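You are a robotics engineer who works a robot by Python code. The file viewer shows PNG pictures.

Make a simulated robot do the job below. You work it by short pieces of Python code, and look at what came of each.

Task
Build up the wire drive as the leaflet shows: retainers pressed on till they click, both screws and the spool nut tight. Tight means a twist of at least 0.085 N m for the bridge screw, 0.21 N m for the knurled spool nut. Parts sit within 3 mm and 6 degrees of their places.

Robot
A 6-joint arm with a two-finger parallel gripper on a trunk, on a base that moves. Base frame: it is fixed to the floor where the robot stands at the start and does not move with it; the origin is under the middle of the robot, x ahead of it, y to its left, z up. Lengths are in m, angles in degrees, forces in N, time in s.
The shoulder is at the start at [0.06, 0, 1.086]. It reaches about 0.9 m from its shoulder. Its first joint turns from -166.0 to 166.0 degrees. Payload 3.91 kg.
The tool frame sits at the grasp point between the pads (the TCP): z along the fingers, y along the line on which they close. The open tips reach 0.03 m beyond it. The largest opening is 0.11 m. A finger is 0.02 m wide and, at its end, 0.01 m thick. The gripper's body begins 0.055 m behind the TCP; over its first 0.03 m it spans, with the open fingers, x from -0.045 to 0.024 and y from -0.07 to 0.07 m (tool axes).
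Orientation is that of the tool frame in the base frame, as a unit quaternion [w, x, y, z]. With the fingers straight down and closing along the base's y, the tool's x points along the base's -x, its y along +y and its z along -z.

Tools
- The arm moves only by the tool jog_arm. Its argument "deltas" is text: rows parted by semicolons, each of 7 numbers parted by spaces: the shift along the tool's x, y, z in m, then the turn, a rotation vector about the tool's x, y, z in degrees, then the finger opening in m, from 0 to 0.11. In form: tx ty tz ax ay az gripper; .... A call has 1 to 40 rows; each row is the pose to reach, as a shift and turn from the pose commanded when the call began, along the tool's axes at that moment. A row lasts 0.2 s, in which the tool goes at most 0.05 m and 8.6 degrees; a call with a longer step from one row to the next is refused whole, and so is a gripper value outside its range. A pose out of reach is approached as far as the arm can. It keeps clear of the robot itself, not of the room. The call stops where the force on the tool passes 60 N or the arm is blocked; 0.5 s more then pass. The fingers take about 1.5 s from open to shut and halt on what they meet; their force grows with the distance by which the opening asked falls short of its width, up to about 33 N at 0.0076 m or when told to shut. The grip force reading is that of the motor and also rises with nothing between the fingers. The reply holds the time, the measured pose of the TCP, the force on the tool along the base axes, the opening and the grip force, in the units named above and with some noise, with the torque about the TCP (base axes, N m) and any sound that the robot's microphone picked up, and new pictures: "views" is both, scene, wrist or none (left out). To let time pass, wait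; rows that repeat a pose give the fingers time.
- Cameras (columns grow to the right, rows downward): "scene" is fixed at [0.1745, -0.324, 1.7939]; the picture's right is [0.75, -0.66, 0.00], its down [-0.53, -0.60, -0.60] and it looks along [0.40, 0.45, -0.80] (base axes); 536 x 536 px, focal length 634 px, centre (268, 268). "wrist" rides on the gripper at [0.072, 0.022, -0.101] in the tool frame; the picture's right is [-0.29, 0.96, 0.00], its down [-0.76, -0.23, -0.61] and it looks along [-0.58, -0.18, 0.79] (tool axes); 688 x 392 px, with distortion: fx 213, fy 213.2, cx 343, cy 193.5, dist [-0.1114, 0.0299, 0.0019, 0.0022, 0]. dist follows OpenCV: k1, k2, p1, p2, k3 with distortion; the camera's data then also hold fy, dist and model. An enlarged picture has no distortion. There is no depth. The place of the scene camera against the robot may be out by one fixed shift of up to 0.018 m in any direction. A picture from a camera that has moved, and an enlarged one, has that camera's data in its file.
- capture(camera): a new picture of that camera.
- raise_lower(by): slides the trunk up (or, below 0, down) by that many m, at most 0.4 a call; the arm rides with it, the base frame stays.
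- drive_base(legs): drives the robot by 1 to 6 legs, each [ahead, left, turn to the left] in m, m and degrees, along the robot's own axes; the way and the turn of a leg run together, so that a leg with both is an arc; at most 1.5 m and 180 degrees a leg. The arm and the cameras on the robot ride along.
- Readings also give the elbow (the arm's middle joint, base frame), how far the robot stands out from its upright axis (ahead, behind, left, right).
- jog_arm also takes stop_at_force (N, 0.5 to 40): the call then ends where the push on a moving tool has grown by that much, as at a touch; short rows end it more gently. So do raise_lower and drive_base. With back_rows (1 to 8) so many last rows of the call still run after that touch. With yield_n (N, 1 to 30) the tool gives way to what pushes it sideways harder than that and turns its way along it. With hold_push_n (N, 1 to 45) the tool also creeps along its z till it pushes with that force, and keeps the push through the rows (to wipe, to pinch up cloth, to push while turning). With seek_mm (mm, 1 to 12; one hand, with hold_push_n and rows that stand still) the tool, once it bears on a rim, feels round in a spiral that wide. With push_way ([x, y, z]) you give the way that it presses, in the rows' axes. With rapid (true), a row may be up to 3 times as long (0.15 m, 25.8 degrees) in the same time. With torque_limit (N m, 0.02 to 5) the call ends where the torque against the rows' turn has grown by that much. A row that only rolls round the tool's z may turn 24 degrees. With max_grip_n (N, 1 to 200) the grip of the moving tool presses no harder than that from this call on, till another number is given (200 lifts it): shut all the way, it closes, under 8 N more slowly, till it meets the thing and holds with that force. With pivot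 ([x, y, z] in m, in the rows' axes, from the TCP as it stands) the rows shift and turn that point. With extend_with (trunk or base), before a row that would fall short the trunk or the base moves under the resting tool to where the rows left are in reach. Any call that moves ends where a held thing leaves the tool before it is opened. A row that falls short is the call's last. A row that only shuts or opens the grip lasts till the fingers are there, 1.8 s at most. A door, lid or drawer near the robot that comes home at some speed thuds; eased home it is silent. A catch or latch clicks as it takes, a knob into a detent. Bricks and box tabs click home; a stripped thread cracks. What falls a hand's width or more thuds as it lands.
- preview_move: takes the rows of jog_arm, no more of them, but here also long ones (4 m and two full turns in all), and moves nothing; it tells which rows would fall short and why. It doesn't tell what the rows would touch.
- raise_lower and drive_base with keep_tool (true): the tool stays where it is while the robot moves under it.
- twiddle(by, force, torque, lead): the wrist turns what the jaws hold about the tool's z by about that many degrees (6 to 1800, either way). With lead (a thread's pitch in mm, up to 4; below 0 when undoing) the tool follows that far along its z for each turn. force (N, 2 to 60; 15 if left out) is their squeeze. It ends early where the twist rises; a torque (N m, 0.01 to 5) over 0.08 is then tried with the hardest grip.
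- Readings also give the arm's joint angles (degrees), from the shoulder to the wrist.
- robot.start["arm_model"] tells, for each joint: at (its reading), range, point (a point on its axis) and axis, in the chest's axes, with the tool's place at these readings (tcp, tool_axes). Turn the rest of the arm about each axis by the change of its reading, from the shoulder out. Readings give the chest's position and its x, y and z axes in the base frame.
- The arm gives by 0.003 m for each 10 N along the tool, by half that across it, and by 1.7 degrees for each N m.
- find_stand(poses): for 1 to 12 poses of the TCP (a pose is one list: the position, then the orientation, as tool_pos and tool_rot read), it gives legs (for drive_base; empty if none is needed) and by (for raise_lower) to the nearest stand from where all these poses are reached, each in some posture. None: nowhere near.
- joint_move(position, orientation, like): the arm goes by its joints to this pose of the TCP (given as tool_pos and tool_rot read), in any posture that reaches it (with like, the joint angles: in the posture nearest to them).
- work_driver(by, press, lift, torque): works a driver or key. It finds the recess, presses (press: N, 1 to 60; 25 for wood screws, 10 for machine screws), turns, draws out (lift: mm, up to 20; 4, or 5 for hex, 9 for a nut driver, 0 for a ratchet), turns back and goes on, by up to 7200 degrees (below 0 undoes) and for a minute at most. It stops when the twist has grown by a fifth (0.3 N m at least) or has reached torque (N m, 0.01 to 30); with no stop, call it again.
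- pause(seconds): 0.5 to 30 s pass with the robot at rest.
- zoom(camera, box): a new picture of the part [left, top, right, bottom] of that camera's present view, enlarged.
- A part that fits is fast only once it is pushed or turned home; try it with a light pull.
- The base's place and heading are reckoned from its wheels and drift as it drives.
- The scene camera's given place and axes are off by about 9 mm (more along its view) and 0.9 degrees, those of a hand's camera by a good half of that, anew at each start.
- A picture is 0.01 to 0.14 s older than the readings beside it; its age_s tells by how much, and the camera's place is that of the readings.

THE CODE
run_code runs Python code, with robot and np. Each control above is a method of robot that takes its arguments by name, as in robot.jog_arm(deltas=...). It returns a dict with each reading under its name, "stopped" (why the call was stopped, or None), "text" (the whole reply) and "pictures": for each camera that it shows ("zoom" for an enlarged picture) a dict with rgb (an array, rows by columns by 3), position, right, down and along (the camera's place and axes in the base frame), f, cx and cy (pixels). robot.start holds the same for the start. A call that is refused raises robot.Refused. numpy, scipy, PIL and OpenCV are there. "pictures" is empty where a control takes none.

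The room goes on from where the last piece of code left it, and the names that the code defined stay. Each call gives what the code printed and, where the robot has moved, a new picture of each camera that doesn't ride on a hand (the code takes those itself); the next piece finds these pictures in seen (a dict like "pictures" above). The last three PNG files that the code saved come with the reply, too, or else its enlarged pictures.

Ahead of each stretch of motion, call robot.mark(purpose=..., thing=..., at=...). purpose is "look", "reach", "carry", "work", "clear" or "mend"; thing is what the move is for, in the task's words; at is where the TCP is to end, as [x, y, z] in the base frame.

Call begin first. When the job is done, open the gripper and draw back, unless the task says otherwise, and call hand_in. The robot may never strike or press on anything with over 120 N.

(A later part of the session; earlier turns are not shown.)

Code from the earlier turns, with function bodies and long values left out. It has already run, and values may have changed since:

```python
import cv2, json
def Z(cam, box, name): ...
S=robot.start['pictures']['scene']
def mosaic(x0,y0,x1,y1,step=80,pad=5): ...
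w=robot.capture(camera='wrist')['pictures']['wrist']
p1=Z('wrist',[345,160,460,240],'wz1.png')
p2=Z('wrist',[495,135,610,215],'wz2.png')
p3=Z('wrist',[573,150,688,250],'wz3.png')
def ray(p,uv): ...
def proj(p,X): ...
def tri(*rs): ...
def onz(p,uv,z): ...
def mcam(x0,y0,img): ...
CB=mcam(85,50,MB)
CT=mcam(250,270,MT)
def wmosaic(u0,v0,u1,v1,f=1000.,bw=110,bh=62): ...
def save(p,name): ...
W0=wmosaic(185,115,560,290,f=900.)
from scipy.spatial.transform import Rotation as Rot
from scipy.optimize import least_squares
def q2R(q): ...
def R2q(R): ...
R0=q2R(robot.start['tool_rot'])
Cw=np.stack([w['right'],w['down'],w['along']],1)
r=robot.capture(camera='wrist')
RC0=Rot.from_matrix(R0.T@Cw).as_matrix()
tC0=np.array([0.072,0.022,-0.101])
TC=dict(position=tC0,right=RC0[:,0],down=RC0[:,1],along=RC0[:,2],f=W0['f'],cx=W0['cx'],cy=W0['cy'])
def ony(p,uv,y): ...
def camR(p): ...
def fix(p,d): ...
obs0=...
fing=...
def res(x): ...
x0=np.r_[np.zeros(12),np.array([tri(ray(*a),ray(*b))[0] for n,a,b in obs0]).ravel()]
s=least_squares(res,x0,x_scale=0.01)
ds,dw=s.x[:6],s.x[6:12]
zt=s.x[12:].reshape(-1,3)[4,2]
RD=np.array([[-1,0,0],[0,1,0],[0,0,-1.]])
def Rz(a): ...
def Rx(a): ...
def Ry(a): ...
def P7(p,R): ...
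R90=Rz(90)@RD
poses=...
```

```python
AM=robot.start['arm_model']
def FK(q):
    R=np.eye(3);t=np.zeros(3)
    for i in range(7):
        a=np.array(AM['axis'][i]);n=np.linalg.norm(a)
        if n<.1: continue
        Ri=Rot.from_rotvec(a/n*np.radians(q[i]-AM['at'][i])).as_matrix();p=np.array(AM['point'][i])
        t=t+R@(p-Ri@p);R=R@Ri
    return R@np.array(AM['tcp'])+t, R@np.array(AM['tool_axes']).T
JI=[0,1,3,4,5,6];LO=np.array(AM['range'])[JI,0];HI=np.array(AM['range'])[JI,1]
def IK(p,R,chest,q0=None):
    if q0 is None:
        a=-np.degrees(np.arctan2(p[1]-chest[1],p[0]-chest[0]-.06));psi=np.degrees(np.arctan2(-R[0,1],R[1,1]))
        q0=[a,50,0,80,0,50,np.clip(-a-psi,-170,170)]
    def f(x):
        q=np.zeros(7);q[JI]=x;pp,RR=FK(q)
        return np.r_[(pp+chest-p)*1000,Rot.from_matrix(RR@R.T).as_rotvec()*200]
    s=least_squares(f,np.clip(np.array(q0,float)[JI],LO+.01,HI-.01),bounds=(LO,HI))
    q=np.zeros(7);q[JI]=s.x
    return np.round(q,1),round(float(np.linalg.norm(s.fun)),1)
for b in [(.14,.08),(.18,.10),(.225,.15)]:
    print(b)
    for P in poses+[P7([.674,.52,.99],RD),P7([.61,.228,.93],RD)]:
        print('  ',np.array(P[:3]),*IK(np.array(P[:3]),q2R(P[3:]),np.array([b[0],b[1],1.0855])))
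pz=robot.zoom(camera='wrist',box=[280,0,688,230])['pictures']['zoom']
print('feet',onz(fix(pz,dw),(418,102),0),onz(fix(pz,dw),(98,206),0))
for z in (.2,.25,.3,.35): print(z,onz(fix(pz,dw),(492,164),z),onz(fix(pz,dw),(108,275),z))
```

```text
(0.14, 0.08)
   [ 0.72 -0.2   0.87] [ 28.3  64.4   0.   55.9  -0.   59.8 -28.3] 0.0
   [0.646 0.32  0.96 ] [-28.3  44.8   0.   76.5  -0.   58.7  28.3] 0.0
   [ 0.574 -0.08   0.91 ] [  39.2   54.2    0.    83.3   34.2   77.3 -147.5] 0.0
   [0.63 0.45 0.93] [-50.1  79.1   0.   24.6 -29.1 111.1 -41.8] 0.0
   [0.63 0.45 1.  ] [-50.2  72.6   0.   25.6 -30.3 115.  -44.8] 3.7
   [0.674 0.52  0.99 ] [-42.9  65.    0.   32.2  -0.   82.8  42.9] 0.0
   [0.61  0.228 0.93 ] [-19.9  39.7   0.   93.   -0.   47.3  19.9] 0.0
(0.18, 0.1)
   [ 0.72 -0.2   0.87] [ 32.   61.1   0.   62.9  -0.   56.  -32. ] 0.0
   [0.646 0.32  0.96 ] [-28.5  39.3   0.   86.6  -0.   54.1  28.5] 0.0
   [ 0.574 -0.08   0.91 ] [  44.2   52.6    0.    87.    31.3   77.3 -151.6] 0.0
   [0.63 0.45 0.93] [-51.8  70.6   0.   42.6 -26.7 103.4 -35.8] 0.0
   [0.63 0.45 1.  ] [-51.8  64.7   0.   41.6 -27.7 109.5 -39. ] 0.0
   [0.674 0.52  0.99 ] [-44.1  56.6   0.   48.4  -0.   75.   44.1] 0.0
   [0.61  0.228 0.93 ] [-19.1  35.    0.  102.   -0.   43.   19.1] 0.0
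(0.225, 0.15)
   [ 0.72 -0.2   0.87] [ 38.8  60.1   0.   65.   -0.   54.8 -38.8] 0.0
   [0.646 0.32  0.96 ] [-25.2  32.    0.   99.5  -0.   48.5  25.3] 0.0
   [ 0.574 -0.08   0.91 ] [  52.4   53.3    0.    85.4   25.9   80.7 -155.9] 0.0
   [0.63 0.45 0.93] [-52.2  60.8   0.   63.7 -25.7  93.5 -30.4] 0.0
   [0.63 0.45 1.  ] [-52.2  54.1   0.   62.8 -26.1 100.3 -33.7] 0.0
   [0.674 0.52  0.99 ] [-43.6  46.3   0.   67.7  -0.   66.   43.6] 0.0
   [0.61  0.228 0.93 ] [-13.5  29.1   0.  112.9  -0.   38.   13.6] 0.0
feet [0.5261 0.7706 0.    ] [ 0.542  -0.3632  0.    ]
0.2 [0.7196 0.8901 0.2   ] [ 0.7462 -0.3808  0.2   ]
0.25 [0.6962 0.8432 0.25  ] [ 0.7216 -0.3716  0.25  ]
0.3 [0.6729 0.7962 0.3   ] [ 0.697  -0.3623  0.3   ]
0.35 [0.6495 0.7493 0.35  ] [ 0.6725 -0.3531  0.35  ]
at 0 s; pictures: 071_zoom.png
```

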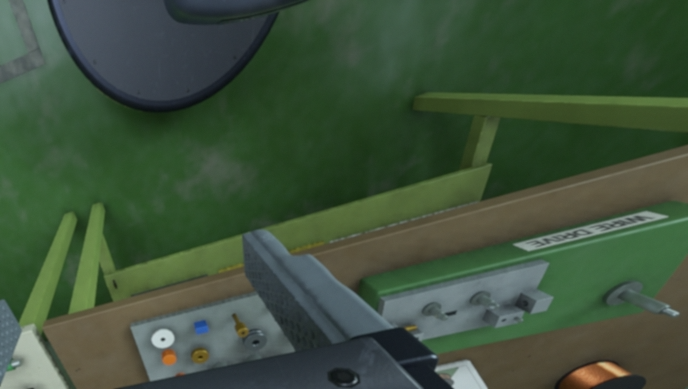

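```python
robot.mark(purpose='reach',thing='first drive roll',at=[0.432,-0.092,1.229])
r=robot.drive_base(legs=[[0.17,0.10,0]])
print(r['text']);last=r
print({k:(v if k!='rgb' else v.shape) for k,v in r['pictures']['scene'].items()})
w=robot.capture(camera='wrist')['pictures']['wrist'];save(w,'w0.png')
print({k:(v if k!='rgb' else v.shape) for k,v in w.items()})
```

```text
clock: 1.8
tool_pos: [0.4373, -0.0911, 1.2297]
tool_rot: [0.0, 0.0, 1.0, 0.0]
contact_force: [-0.4, 0.1, -0.5]
wrist_torque: [0.01, 0.01, 0.0]
grip_width: 0.1099
grasp_force: 0.0
joint angles: [43.6, -4.4, 0.0, 91.4, 0.0, 93.0, -43.6]
elbow: [0.1921, 0.1435, 1.4483]
trunk travel left (down, up): [-0.526, 0.064]
robot x, y, heading: [0.1706, 0.1026, 0.2]
stands out: [0.317, 0.296, 0.296, 0.296]
chest position: [0.1755, 0.103, 1.0864]
chest axes: [[1.0, -0.0005, 0.0], [0.0005, 1.0, -0.0003], [0.0, 0.0003, 1.0]]
{'position': array([ 0.1745, -0.324 ,  1.7939]), 'right': array([ 0.7498, -0.6616,  0.    ]), 'down': array([-0.53  , -0.6007, -0.5985]), 'along': array([ 0.396 ,  0.4488, -0.8011]), 'f': 634.0, 'cx': 268.0, 'cy': 268.0, 'age_s': 0.036, 'rgb': (536, 536, 3)}
{'position': array([ 0.3653, -0.0687,  1.3315]), 'right': array([ 0.2909,  0.9567, -0.0004]), 'down': array([ 0.7601, -0.2308,  0.6075]), 'along': array([ 0.5811, -0.1771, -0.7943]), 'f': 213.0, 'cx': 343.0, 'cy': 193.5, 'fy': 213.2, 'dist': array([-0.1114,  0.0299,  0.0019,  0.0022,  0.    ]), 'model': 'radial', 'age_s': 0.048, 'rgb': (392, 688, 3)}
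at 2 s; pictures: scene, w0.png
```

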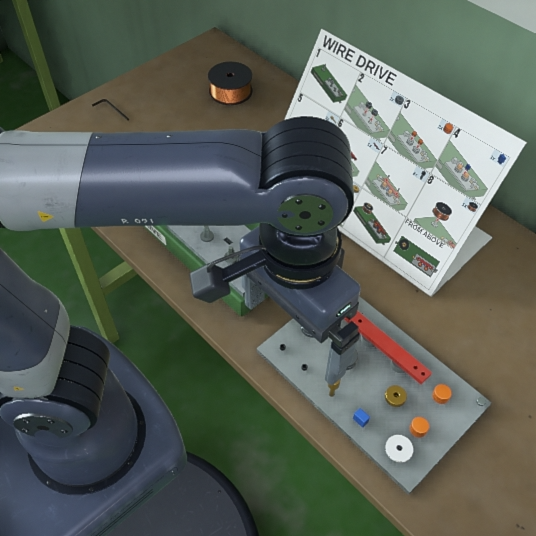

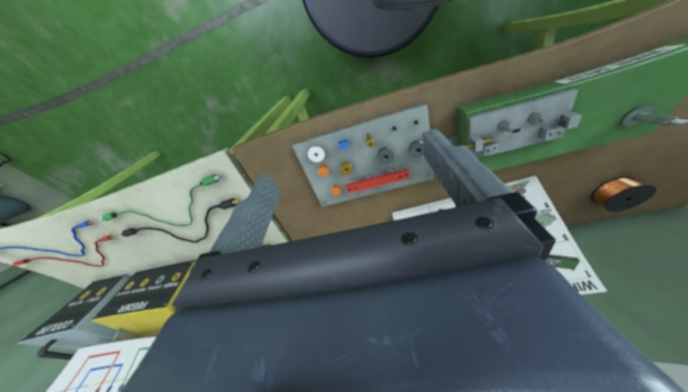

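```python
V1a=wmosaic(288,100,440,212,f=1300.);save(V1a,'a.png')
V1b=wmosaic(450,80,688,215,f=900.);save(V1b,'b.png')
print(V1a['rgb'].shape,V1b['rgb'].shape)
SG1=mcam(180,220,mosaic(180,220,380,400));save(SG1,'c.png')
```

```text
(711, 977, 3) (642, 1120, 3)
at 2 s; pictures: a.png, b.png, c.png
```

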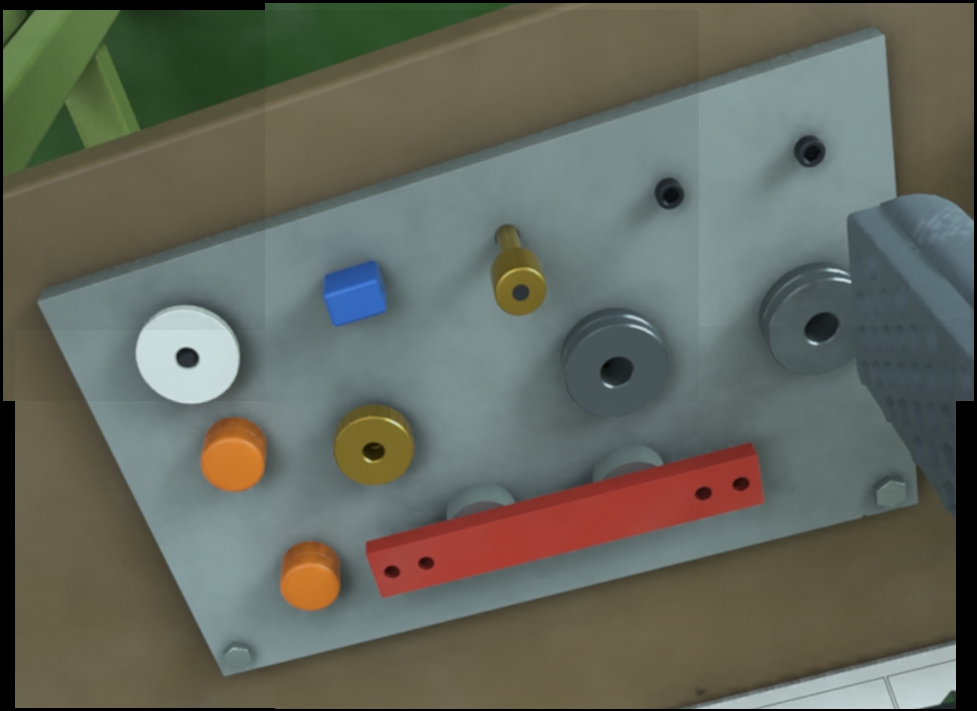

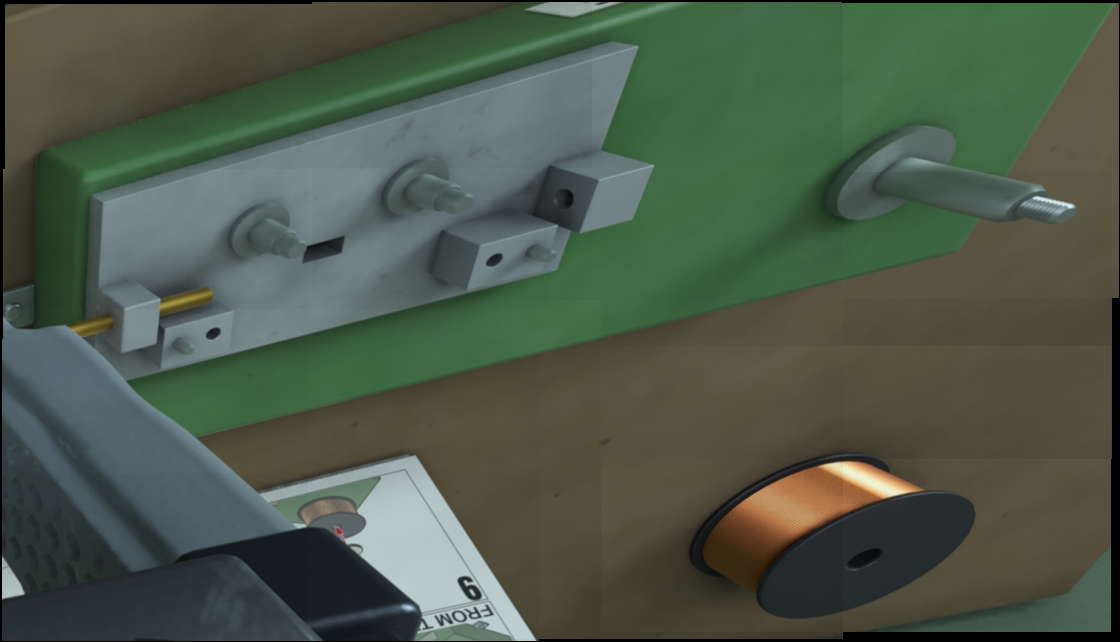

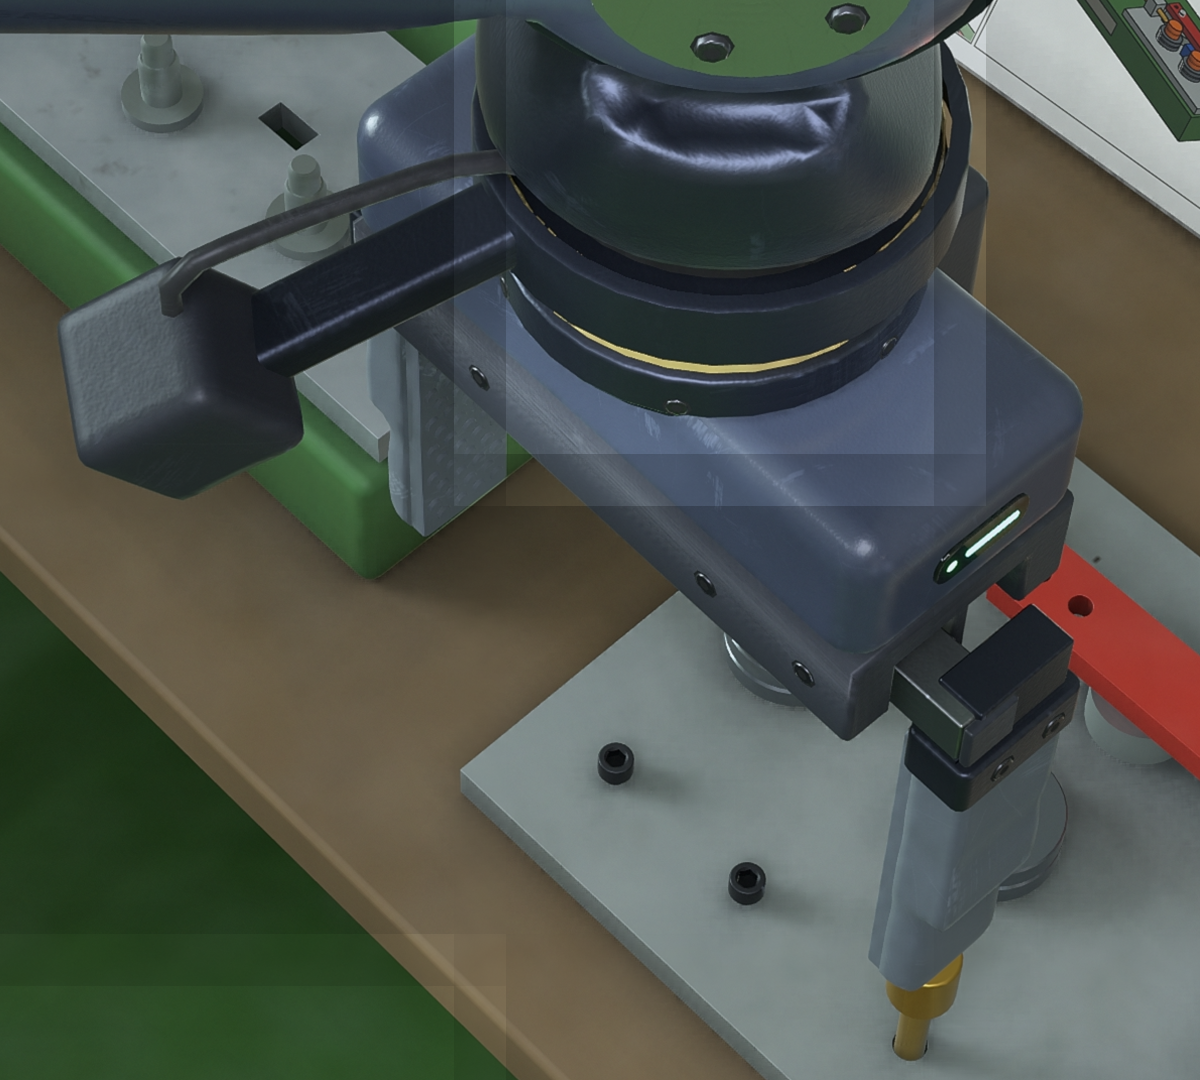

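```python
OBS=[]  # (name, viewkey, cam, uv, sigma_px)
def add(key,cam,d,sig=1.):
    for n,uv in d.items():
        for o in list(OBS):
            if o[0]==n and o[1]==key: OBS[:]=[x for x in OBS if x is not o]
        OBS.append((n,key,{k:cam[k] for k in('position','right','down','along','f','cx','cy')},np.array(uv,float),sig))
for n,a,b in obs0:
    add('S',a[0],{n:a[1]},1.5);add('v0',b[0],{n:b[1]})
add('S',CT,dict(roll1=(378.5,315),screw1=(196,458),screw2=(327.5,578),br1=(619.5,271),br2=(660,305.5),br3=(993,585),br4=(1038.5,623),tray2=(1449,797),tray3=(538,63),tray4=(40,469)),1.5)
add('S',CB,dict(holeR=(1032,1184),inA=(585,912),inB=(628,947),inC=(689,906),inD=(647,871),inhole=(661.5,953),slot1=(828.5,1138),slot2=(851,1123),slot3=(888,1154),slot4=(865.5,1170)),1.5)
add('v1',V1a,dict(washer=(187,357),nut=(373.5,451.5),inlet=(520.5,292.5),roll2=(616.5,371),roll1=(822,328),screw1=(811.5,153),screw2=(670.5,195),br1=(741,484),br2=(703.5,493.5),br3=(426,563.5),br4=(392,572),traycorner=(38,302),tray2=(224,676),tray3=(918,503),tray4=(885,36)))
add('v1',V1b,dict(holeL=(494.5,260),holeR=(213,333),plateFL=(639,46),plateFR=(102,202),inA=(654,165),inB=(599,180),inC=(579,233),inD=(632,219),inhole=(563.5,199.5),spool=(864.5,559),stud=(1067,213),shaftL=(465,204),shaftR=(297,250),slot1=(345,236),slot2=(342,253),slot3=(302,263)))
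PT={};VD={};FG=np.array([.009,.03])
FOBS=[(TC,uv,np.sign(X[0]),X[1]) for uv,X in fing]
SAMEZ=[['traycorner','tray2','tray3','tray4'],['plateFL','plateFR','slot1','slot2','slot3','slot4'],['shaftL','shaftR'],['holeL','holeR'],['roll1','roll2'],['screw1','screw2'],['br1','br2','br3','br4'],['inA','inB','inC','inD']]
VSIG={'v0':(.003,.003)}
def BA(verbose=True):
    global ds,dw,FG
    names=sorted({o[0] for o in OBS if sum(x[0]==o[0] for x in OBS)>1 or any(o[0] in g for g in SAMEZ)});keys=sorted({o[1] for o in OBS}-{'S'})
    ob=[o for o in OBS if o[0] in names]
    ni=np.array([names.index(o[0]) for o in ob]);ki=np.array([keys.index(o[1]) if o[1]!='S' else len(keys) for o in ob])
    C=np.array([camR(o[2]) for o in ob]);T=np.array([o[2]['position'] for o in ob]);F=np.array([o[2]['f'] for o in ob])
    U=np.array([(o[3]-[o[2]['cx'],o[2]['cy']])/o[2]['f'] for o in ob]);SG=np.array([o[4] for o in ob])
    P0=[]
    for n in names:
        rs=[ray(o[2],o[3]) for o in ob if o[0]==n]
        P0.append(PT[n] if n in PT else tri(*rs)[0] if len(rs)>1 else rs[0][0]+rs[0][1]*(.89-rs[0][0][2])/rs[0][1][2])
    nk=len(keys);vs=np.array([[VSIG.get(k,(.0005,.0003))[0]]*3+[VSIG.get(k,(.0005,.0003))[1]]*3 for k in keys])
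    def f(x):
        ds,dw,fg=x[:6],x[6:12],x[12:14];V=x[14:14+6*nk].reshape(-1,6);P=x[14+6*nk:].reshape(-1,3)
        D=np.vstack([V+dw,ds])[ki]
        c=np.einsum('nji,nj->ni',C,P[ni]-T)-D[:,3:];c=Rot.from_rotvec(D[:,:3]).inv().apply(c)
        r=[((c[:,:2]/c[:,2:]-U)*(F/SG)[:,None]).ravel(),(V/vs).ravel(),ds[:3]/.012,ds[3:]/.012,dw[:3]/.007,dw[3:]/.004,(fg-[.0095,.03])/[.001,.001]]
        for cam,uv,sx,y in FOBS: r.append((proj(fix(cam,dw),[sx*fg[0],y,fg[1]])-uv)/2.5)
        for g in SAMEZ:
            z=np.array([P[names.index(n),2] for n in g if n in names])
            if len(z)>1: r.append((z-z.mean())/.0001)
        return np.concatenate(r)
    s=least_squares(f,np.r_[ds,dw,FG,np.zeros(6*nk),np.ravel(P0)],x_scale=.01,loss='soft_l1',f_scale=2)
    ds,dw,FG=s.x[:6],s.x[6:12],s.x[12:14]
    sd=np.sqrt(np.diag(np.linalg.inv(s.jac.T@s.jac)))
    for k,v in zip(keys,s.x[14:14+6*nk].reshape(-1,6)):VD[k]=v
    for n,X in zip(names,s.x[14+6*nk:].reshape(-1,3)):PT[n]=X
    print('cost',s.cost,len(s.fun)-len(s.x),'ds',np.degrees(ds[:3]),ds[3:],'dw',np.degrees(dw[:3]),dw[3:],'sd',sd[9:12],'FG',FG)
    for k in keys:print(k,np.degrees(VD[k][:3]).round(2),(VD[k][3:]*1000).round(1))
    for o,e in zip(ob,s.fun[:2*len(ob)].reshape(-1,2)):
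        if np.abs(e).max()>2.5:print('  resid',o[0],o[1],e.round(1))
    if verbose:
        for n,e in zip(names,sd[14+6*nk:].reshape(-1,3)):
            if verbose is True or n in verbose:print(n,PT[n],(e*1000).round(1))
BA()
tp=np.array(last['tool_pos'])
for X in([.009,.055,.03],[.009,-.055,.03]):print(proj(fix(SG1,ds),tp+RD@X))
```

```text
cost 10.804350232013956 88 ds [-0.049   0.935   0.2863] [0.0077 0.0019 0.0115] dw [ 0.1895  0.0054 -0.3221] [-0.0014  0.0005 -0.0002] sd [0.0008 0.001  0.0009] FG [0.0095 0.03  ]
v0 [ 0.04  0.01 -0.06] [-1.8  0.1 -1.3]
v1 [0. 0. 0.] [ 0. -0.  0.]
br1 [ 0.6853 -0.0005  0.8773] [4.8 2.1 6.5]
br2 [ 0.6855 -0.0159  0.8773] [4.8 2.  6.5]
br3 [ 0.6874 -0.1351  0.8773] [4.8 2.  6.5]
br4 [ 0.6876 -0.1504  0.8773] [4.8 2.1 6.5]
holeL [0.6351 0.3097 0.9219] [4.5 5.7 6.4]
holeR [0.6378 0.1909 0.9219] [4.4 4.  6.4]
inA [0.6064 0.3611 0.9226] [4.3 6.5 6.5]
inB [0.6071 0.341  0.9226] [4.2 6.2 6.5]
inC [0.6315 0.3416 0.9226] [4.6 6.2 6.5]
inD [0.6309 0.3618 0.9226] [4.6 6.5 6.5]
inhole [0.6203 0.3426 0.9089] [4.8 6.9 7.5]
inlet [ 0.5655 -0.0698  0.9018] [3.2 1.4 6.2]
nut [ 0.6343 -0.1431  0.8654] [4.1 2.  6.7]
plateFL [0.5616 0.3585 0.8995] [3.7 6.3 6.5]
plateFR [0.566  0.1455 0.8995] [3.5 3.3 6.5]
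roll1 [0.6304 0.0395 0.8653] [4.1 2.3 6.7]
roll2 [ 0.6263 -0.0402  0.8653] [4.1 1.7 6.7]
screw1 [0.5632 0.043  0.8579] [3.4 2.3 7.1]
screw2 [ 0.5643 -0.0083  0.8579] [3.4 1.8 7.1]
shaftL [0.6001 0.2849 0.9262] [4.  5.3 6.2]
shaftR [0.6017 0.2185 0.9262] [3.9 4.3 6.2]
slot1 [0.6161 0.2581 0.8995] [4.2 4.9 6.5]
slot2 [0.6248 0.2584 0.8995] [4.3 4.9 6.5]
slot3 [0.6251 0.2413 0.8995] [4.3 4.7 6.5]
slot4 [0.6163 0.2414 0.8995] [4.2 4.7 6.5]
spool [0.9478 0.633  0.8831] [10.1 11.9  8.5]
stud [0.6619 0.5048 0.9498] [5.2 8.6 6.3]
tray2 [ 0.7449 -0.251   0.8487] [5.7 3.2 6.8]
tray3 [0.7374 0.0774 0.8487] [5.6 3.1 6.8]
tray4 [0.5324 0.0732 0.8487] [2.9 2.7 6.8]
traycorner [ 0.5387 -0.2547  0.8487] [3.  3.  6.8]
washer [ 0.573  -0.2027  0.8628] [3.4 2.4 6.7]
[423.99   538.5113]
[851.4883 944.4187]
at 2 s; pictures: none, as the robot has not moved
```

```python
from scipy.spatial.transform import Slerp
class St: pass
G=St();G.p=np.array(last['tool_pos']);G.R=q2R(last['tool_rot']);G.g=0.11;G.last=last;LOG=[]
def brief(r):
    keys=('clock','tool_pos','tool_rot','contact_force','wrist_torque','grip_width','grasp_force','joint angles')
    skip=keys+('elbow','trunk travel','robot x','stands out','chest')
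    print(' | '.join(f"{k}: {r[k]}" for k in keys if k in r),'| chest',r.get('chest position'))
    for l in r['text'].split('\n'):
        if not l.startswith(skip):print('   >>',l)
def rows_of(poses):
    out=[]
    for p,R,g in poses:
        d=G.R.T@(np.array(p)-G.p);a=Rot.from_matrix(G.R.T@R).as_rotvec(degrees=True)
        out.append(' '.join(f'{v:.5f}' for v in (*d,*a,g)))
    return '; '.join(out)
def sync(r=None):
    r=r or G.last;G.p=np.array(r['tool_pos']);G.R=q2R(r['tool_rot'])
def send(poses,**kw):
    r=robot.jog_arm(deltas=rows_of(poses),**kw);G.last=r
    G.g=poses[-1][2]
    if r['stopped'] or any(k in kw for k in('hold_push_n','yield_n')): sync(r)
    else: G.p=np.array(poses[-1][0],float);G.R=poses[-1][1]
    LOG.append((G.p.copy(),r));brief(r)
    if r['stopped']:print('   STOPPED:',r['stopped'])
    print('   meas-aim mm',((np.array(r['tool_pos'])-poses[-1][0])*1000).round(1),'deg',Rot.from_matrix(q2R(r['tool_rot'])@poses[-1][1].T).as_rotvec(degrees=True).round(2))
    return r
def path(wps,step=.042,astep=7.5,rad=.04,nmin=1):
    """wps: list of (p,R,g) (None keeps the former); rounded corners, eased ends"""
    K=[(G.p,G.R,G.g)]
    for wp in wps:
        wp=tuple(wp)+(None,)*(3-len(wp));K.append(tuple(K[-1][i] if wp[i] is None else wp[i] for i in range(3)))
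    P=np.array([k[0] for k in K],float);n=len(K);sl=Slerp(np.arange(n),Rot.from_matrix([k[1] for k in K]));gs=[k[2] for k in K]
    u=np.linspace(0,n-1,400*(n-1)+1);X=np.stack([np.interp(u,np.arange(n),P[:,i]) for i in range(3)],1)
    L=np.linalg.norm(np.diff(P,axis=0),axis=1)+1e-9
    for i in range(1,n-1):
        a=min(rad,L[i-1]*.5,L[i]*.5);u0=i-a/L[i-1];u1=i+a/L[i];A=P[i]+(P[i-1]-P[i])*a/L[i-1];B=P[i]+(P[i+1]-P[i])*a/L[i]
        m=(u>u0)&(u<u1)
        if m.any():
            t=np.interp(u[m],[u0,i,u1],[0,.5,1])[:,None];X[m]=(1-t)**2*A+2*t*(1-t)*P[i]+t*t*B
    Rs=sl(u);da=np.degrees((Rs[1:]*Rs[:-1].inv()).magnitude())
    c=np.r_[0,np.cumsum(np.maximum(np.maximum(np.linalg.norm(np.diff(X,axis=0),axis=1)/step,da/astep),1e-9))]
    N=nmin
    while True:
        wv=np.minimum(1,np.minimum(np.arange(1,N+1)*.45,np.arange(N,0,-1)*.35))
        if wv.sum()>=c[-1]:break
        N+=1
    uu=np.interp(np.cumsum(wv)/wv.sum()*c[-1],c,u);uu[-1]=n-1
    return [(np.array([np.interp(v,u,X[:,i]) for i in range(3)]),sl(v).as_matrix(),float(gs[int(np.ceil(v-1e-9))])) for v in uu]
def go(*wps,step=.042,astep=7.5,rad=.04,nmin=1,tail=(),**kw):
    ps=path(wps,step,astep,rad,nmin)
    ps+=[(ps[-1][0],ps[-1][1],g) for g in tail]
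    return send(ps,**kw)
def mark(pu,th,at): robot.mark(purpose=pu,thing=th,at=[round(float(v),4) for v in at])
def toolpose(cam):
    R=camR(cam)@RC0.T;return np.array(cam['position'])-R@tC0,R
def wcap(name='w0.png'):
    w=robot.capture(camera='wrist')['pictures']['wrist']
    if name:save(w,name)
    print('   cam->tcp',toolpose(w)[0]);return w
mark('reach','first drive roll',[.630,.040,.93])
go(([.595,.03,1.06],RD,.06))
w=wcap()
```

```text
clock: 4.6 | tool_pos: [0.5958, 0.0305, 1.0607] | tool_rot: [-0.001, 0.0, 1.0, -0.001] | contact_force: [-1.2, -0.2, -0.7] | wrist_torque: [-0.02, -0.01, -0.01] | grip_width: 0.0602 | grasp_force: 0.1 | joint angles: [11.3, 17.4, 0.0, 99.1, -0.1, 63.5, -11.2] | chest [0.1759, 0.103, 1.0864]
   >> joints allow a turn about the tool's z of: [180.0, -160.0]
   meas-aim mm [0.8 0.5 0.7] deg [-0.11  0.11  0.  ]
   cam->tcp [0.5953 0.0304 1.0622]
at 5 s; pictures: scene, w0.png
```

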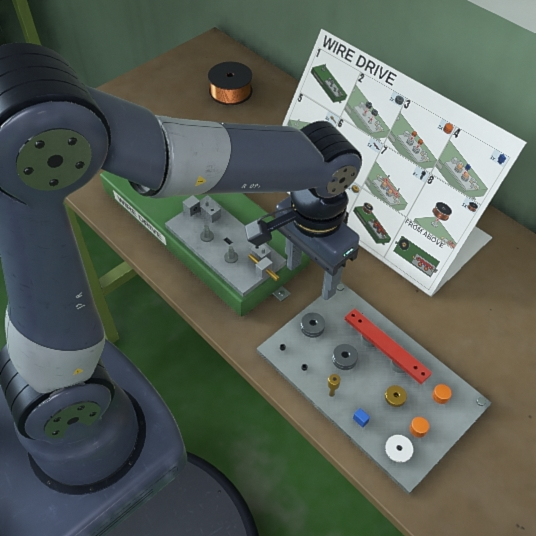

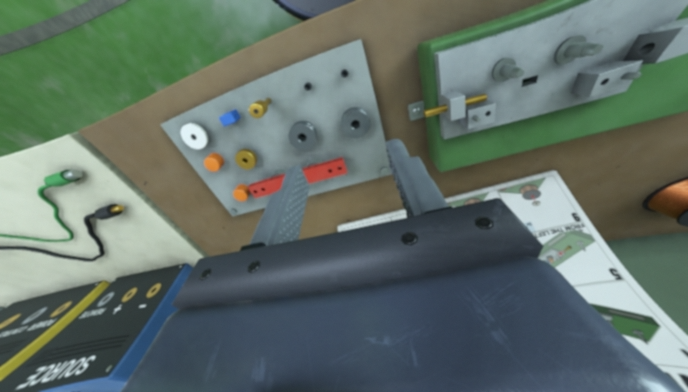

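```python
V2a=wmosaic(155,32,430,222,f=1100.);save(V2a,'a.png')
V2b=wmosaic(405,0,688,150,f=900.);save(V2b,'b.png')
print(V2a['rgb'].shape,V2b['rgb'].shape)
SG2=Z('scene',[265,220,355,310],'c.png')
```

```text
(1109, 1626, 3) (729, 1340, 3)
at 5 s; pictures: a.png, b.png, c.png
```

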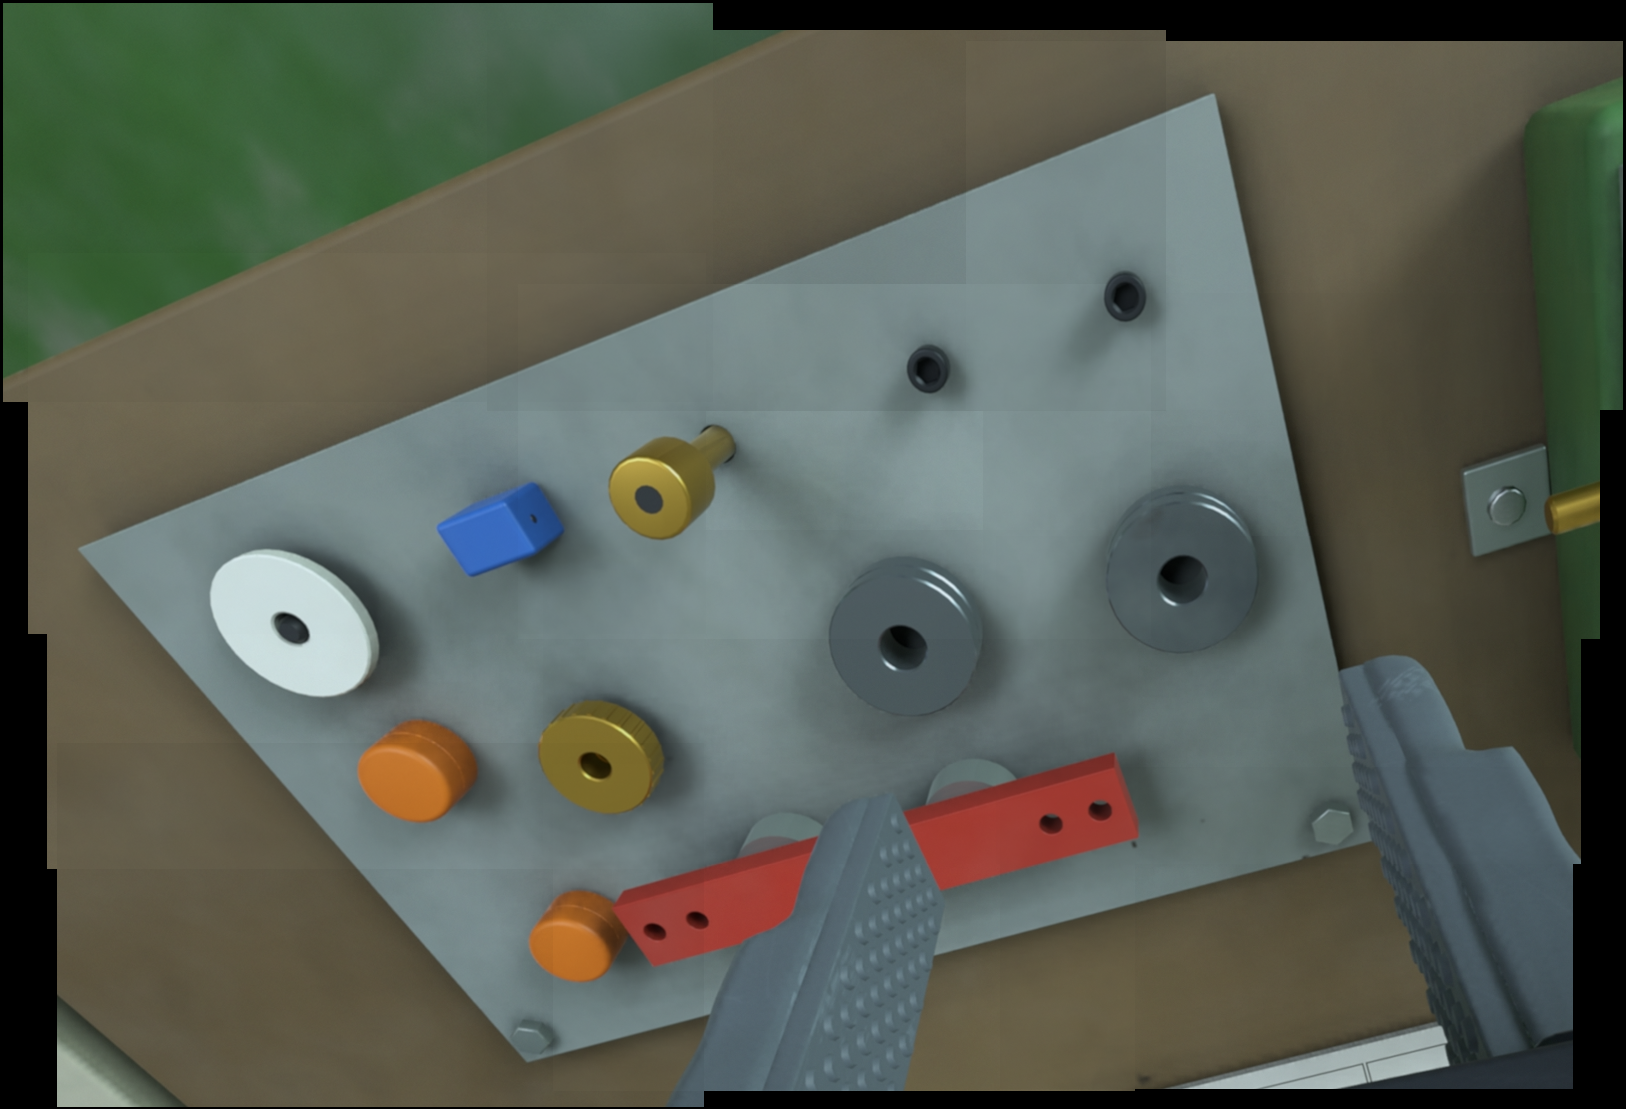

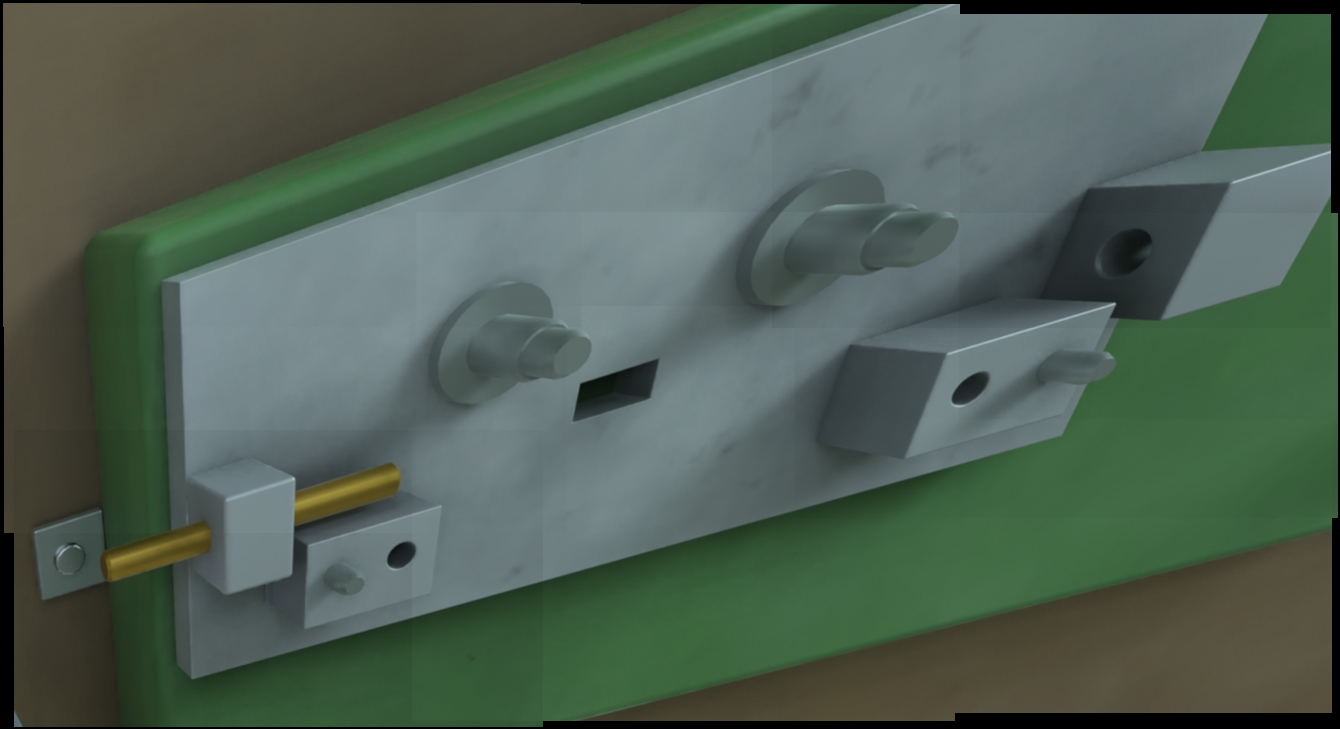

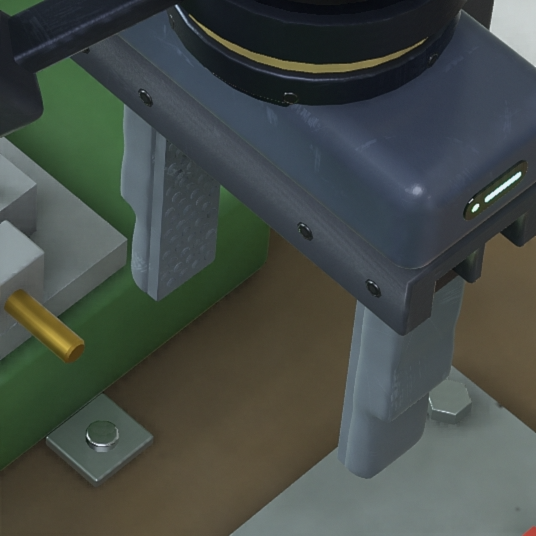

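```python
add('v2',V2a,dict(washer=(290.5,628),nut=(595,766),inlet=(649,499.5),roll2=(903,648),roll1=(1182.5,579),screw1=(1126,298),screw2=(928,370.5),br1=(1099.5,810),br2=(1051,823.5),br3=(697.5,920),br4=(655,932),traycorner=(78,549),tray2=(527,1062),tray4=(1214.5,93)),1.2)
add('v2',V2b,dict(holeL=(970.5,389),holeR=(401.5,555),plateFR=(180,283),inB=(1231,183),inC=(1161,320),inD=(1280,285),inhole=(1124,253.5),shaftL=(935,240),shaftR=(573,355),slot1=(659.5,358),slot2=(650,398),slot3=(572.5,422),slot4=(580,382),plateBR=(192,679),plateBL=(1061,435)),1.2)
add('S',CB,dict(plateBR=(1208,1262),plateBL=(737,872)),1.5);SAMEZ[1]+=['plateBR','plateBL']
def tcam(p):
    q=dict(p);q.update(position=tC0,right=RC0[:,0],down=RC0[:,1],along=RC0[:,2]);return q
FOBS+=[(tcam(V2a),(894,790),1,-.0301),(tcam(V2a),(946,898),-1,-.0301),(tcam(V2a),(1339,671),1,.0301)]
VSIG.update(v1=(.001,.0007),v2=(.001,.0007))
BA()
def cal(p,key=None):
    if np.linalg.norm(np.array(p['position'])-S['position'])<1e-3: return fix(p,ds)
    return fix(p,dw+(VD[key] if key else 0))
def ortho(p,c,z,hx,hy,res=.0002,grid=.01):
    """top view: up = +x, left = +y"""
    xs=np.arange(c[0]+hx,c[0]-hx,-res);ys=np.arange(c[1]+hy,c[1]-hy,-res)
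    X=np.stack([*np.meshgrid(xs,ys,indexing='ij'),np.full((len(xs),len(ys)),z)],-1)
    uv=proj(p,X).astype(np.float32);im=cv2.remap(p['rgb'],uv[...,0],uv[...,1],cv2.INTER_CUBIC)
    if grid:
        ov=im.copy()
        for x in np.arange(np.ceil(xs[-1]/grid)*grid,xs[0],grid):
            i=int(round((xs[0]-x)/res));cv2.line(ov,(0,i),(len(ys),i),(255,255,0),1);cv2.putText(im,f'{x*1000:.0f}',(0,i-2),0,.4,(255,255,255),1)
        for y in np.arange(np.ceil(ys[-1]/grid)*grid,ys[0],grid):
            j=int(round((ys[0]-y)/res));cv2.line(ov,(j,0),(j,len(xs)),(255,255,0),1);cv2.putText(im,f'{y*1000:.0f}',(j+2,10),0,.4,(255,255,255),1)
        im=cv2.addWeighted(im,.8,ov,.2,0)
    return im
save(ortho(cal(CB),(.61,.255),PT['holeL'][2],.065,.13),'a.png')
save(ortho(cal(V2a,'v2'),(.63,-.085),PT['roll1'][2],.09,.15),'b.png')
tp,tR=toolpose(V2a)
for X in([.0095,.0301,.03],[-.0095,.0301,.03],[.0095,-.0301,.03]):print(proj(fix(SG2,ds),tp+tR@X))
```

```text
cost 22.702376090426124 152 ds [-0.0932  0.674   0.1979] [0.0099 0.002  0.0257] dw [ 0.3041  0.1172 -0.4795] [-0.0017  0.001   0.0001] sd [0.0004 0.0007 0.0009] FG [0.0095 0.0299]
v0 [-0.02  0.01 -0.07] [1.7 2.8 0.2]
v1 [ 0.01  0.02 -0.  ] [ 0.1 -0.1 -0.5]
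v2 [-0.   -0.02  0.  ] [-0.2 -0.   0.5]
br1 [ 0.6758 -0.0012  0.8888] [1.3 0.9 1.9]
br2 [ 0.6761 -0.0161  0.8888] [1.3 0.9 1.9]
br3 [ 0.6783 -0.1321  0.8888] [1.4 1.  1.9]
br4 [ 0.6786 -0.1471  0.8888] [1.4 1.  1.9]
holeL [0.6267 0.3016 0.9319] [1.5 1.8 2.1]
holeR [0.6295 0.1855 0.9319] [1.3 1.2 2.1]
inA [0.5975 0.3501 0.9342] [1.5 1.7 1.9]
inB [0.5983 0.3305 0.9342] [1.4 1.7 1.9]
inC [0.6219 0.3312 0.9342] [1.5 1.7 1.9]
inD [0.6214 0.3509 0.9342] [1.5 1.8 1.9]
inhole [0.6101 0.3307 0.9225] [1.5 1.9 2.1]
inlet [ 0.5598 -0.0689  0.9125] [1.  0.7 1.8]
nut [ 0.6266 -0.1402  0.8776] [1.2 1.  2. ]
plateBL [0.6545 0.3516 0.9101] [1.7 1.9 2. ]
plateBR [0.6599 0.144  0.9101] [1.4 1.  2. ]
plateFL [0.5547 0.3491 0.9101] [1.4 1.8 2. ]
plateFR [0.5599 0.1413 0.9101] [1. 1. 2.]
roll1 [0.6221 0.0376 0.8773] [1.2 0.8 2. ]
roll2 [ 0.6187 -0.0399  0.8773] [1.2 0.8 2. ]
screw1 [0.5574 0.0411 0.8692] [1.  0.8 2. ]
screw2 [ 0.5585 -0.0089  0.8693] [1.  0.8 2. ]
shaftL [0.5914 0.2756 0.9379] [1.3 1.5 1.9]
shaftR [0.5929 0.2113 0.9379] [1.2 1.2 1.9]
slot1 [0.6079 0.2511 0.9101] [1.3 1.4 2. ]
slot2 [0.6166 0.2514 0.9101] [1.4 1.4 2. ]
slot3 [0.617  0.2346 0.9101] [1.3 1.3 2. ]
slot4 [0.608  0.2343 0.9101] [1.3 1.3 2. ]
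spool [0.9289 0.6164 0.8949] [4.7 5.5 3.9]
stud [0.6515 0.491  0.9599] [2.1 3.  2.4]
tray2 [ 0.7343 -0.2448  0.8616] [1.8 1.4 2. ]
tray3 [0.7259 0.0748 0.8615] [1.7 1.2 2. ]
tray4 [0.5266 0.0701 0.8615] [1.  0.9 2. ]
traycorner [ 0.5342 -0.2492  0.8615] [1.2 1.2 2. ]
washer [ 0.5674 -0.1984  0.8747] [1.2 1.1 1.9]
[154.3783 299.6893]
[210.7484 258.5003]
[328.4218 452.4767]
at 5 s; pictures: a.png, b.png
```

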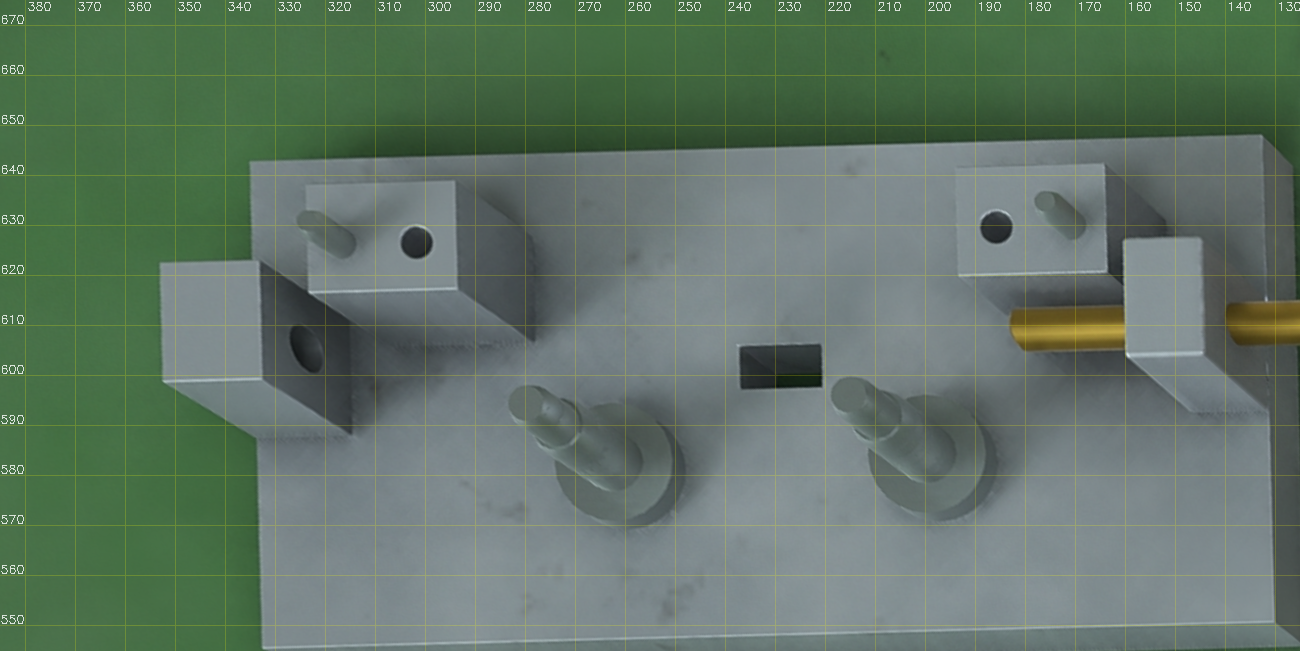

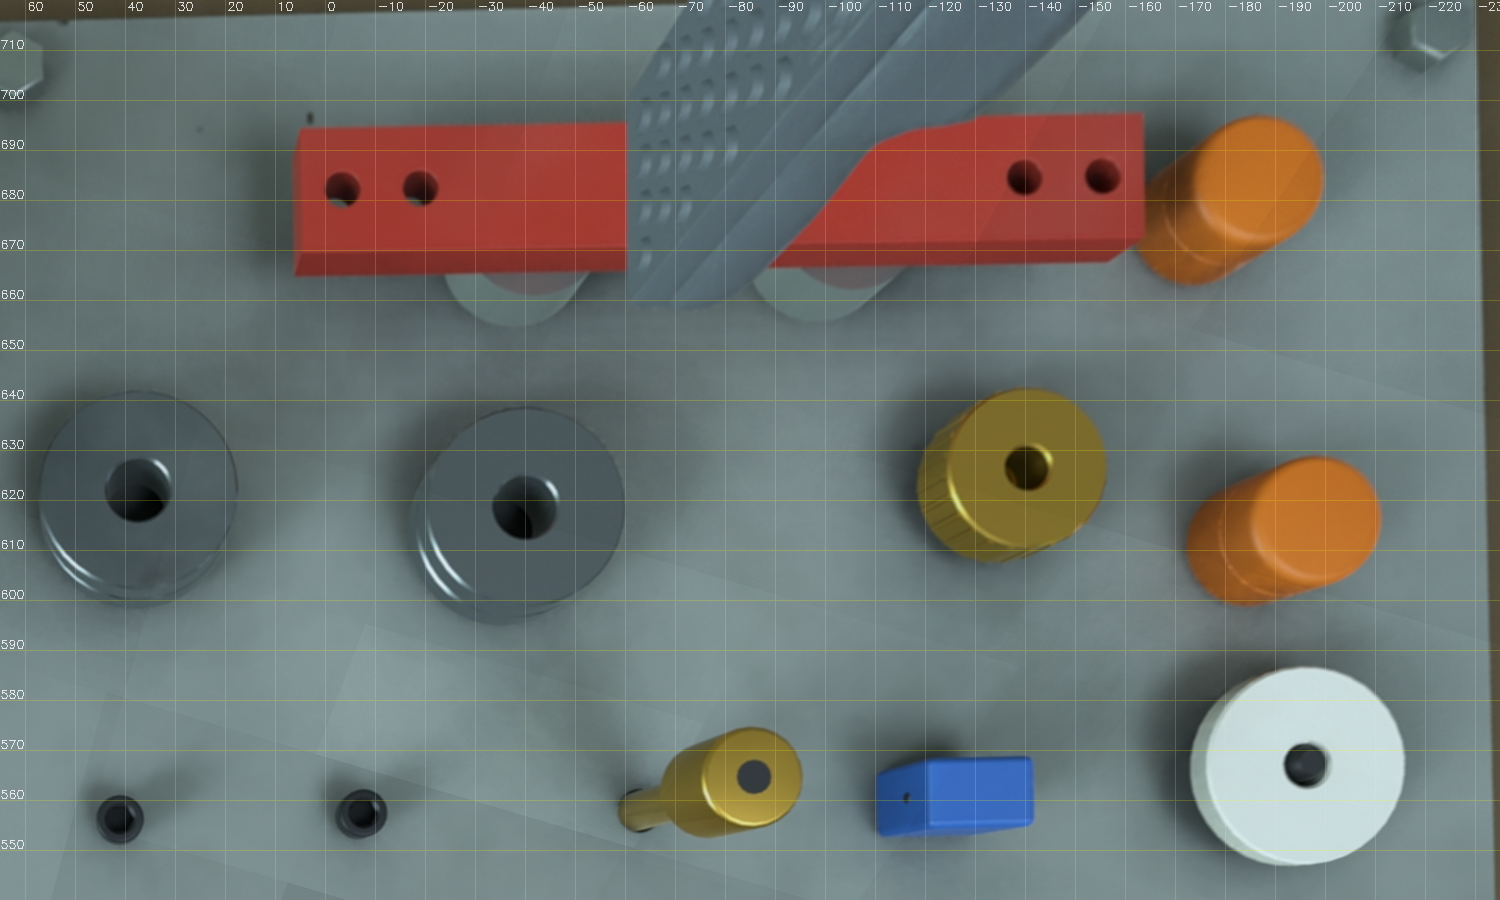

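```python
YAW=1.4;R0d=Rz(YAW)@RD
G.p=G.p+np.array([.0003,.0004,.0012])  # start reading was offset against the camera pose
go(([.622,.0376,.922],R0d,.056))
w=wcap(None)
V3a=wmosaic(40,20,470,260,f=800.);save(V3a,'a.png')
```

```text
clock: 6.1 | tool_pos: [0.623, 0.0358, 0.9215] | tool_rot: [0.001, -0.011, 1.0, 0.0] | contact_force: [1.0, -0.8, 0.1] | wrist_torque: [0.03, -0.02, -0.02] | grip_width: 0.0563 | grasp_force: 0.1 | joint angles: [9.6, 36.3, 0.0, 102.1, -0.1, 41.6, -10.8] | chest [0.175, 0.1013, 1.0865]
   >> joints allow a turn about the tool's z of: [180.0, -160.0]
   meas-aim mm [ 1.  -1.8 -0.5] deg [ 0.   -0.11 -0.14]
   cam->tcp [0.6218 0.037  0.9222]
at 6 s; pictures: scene, a.png
```

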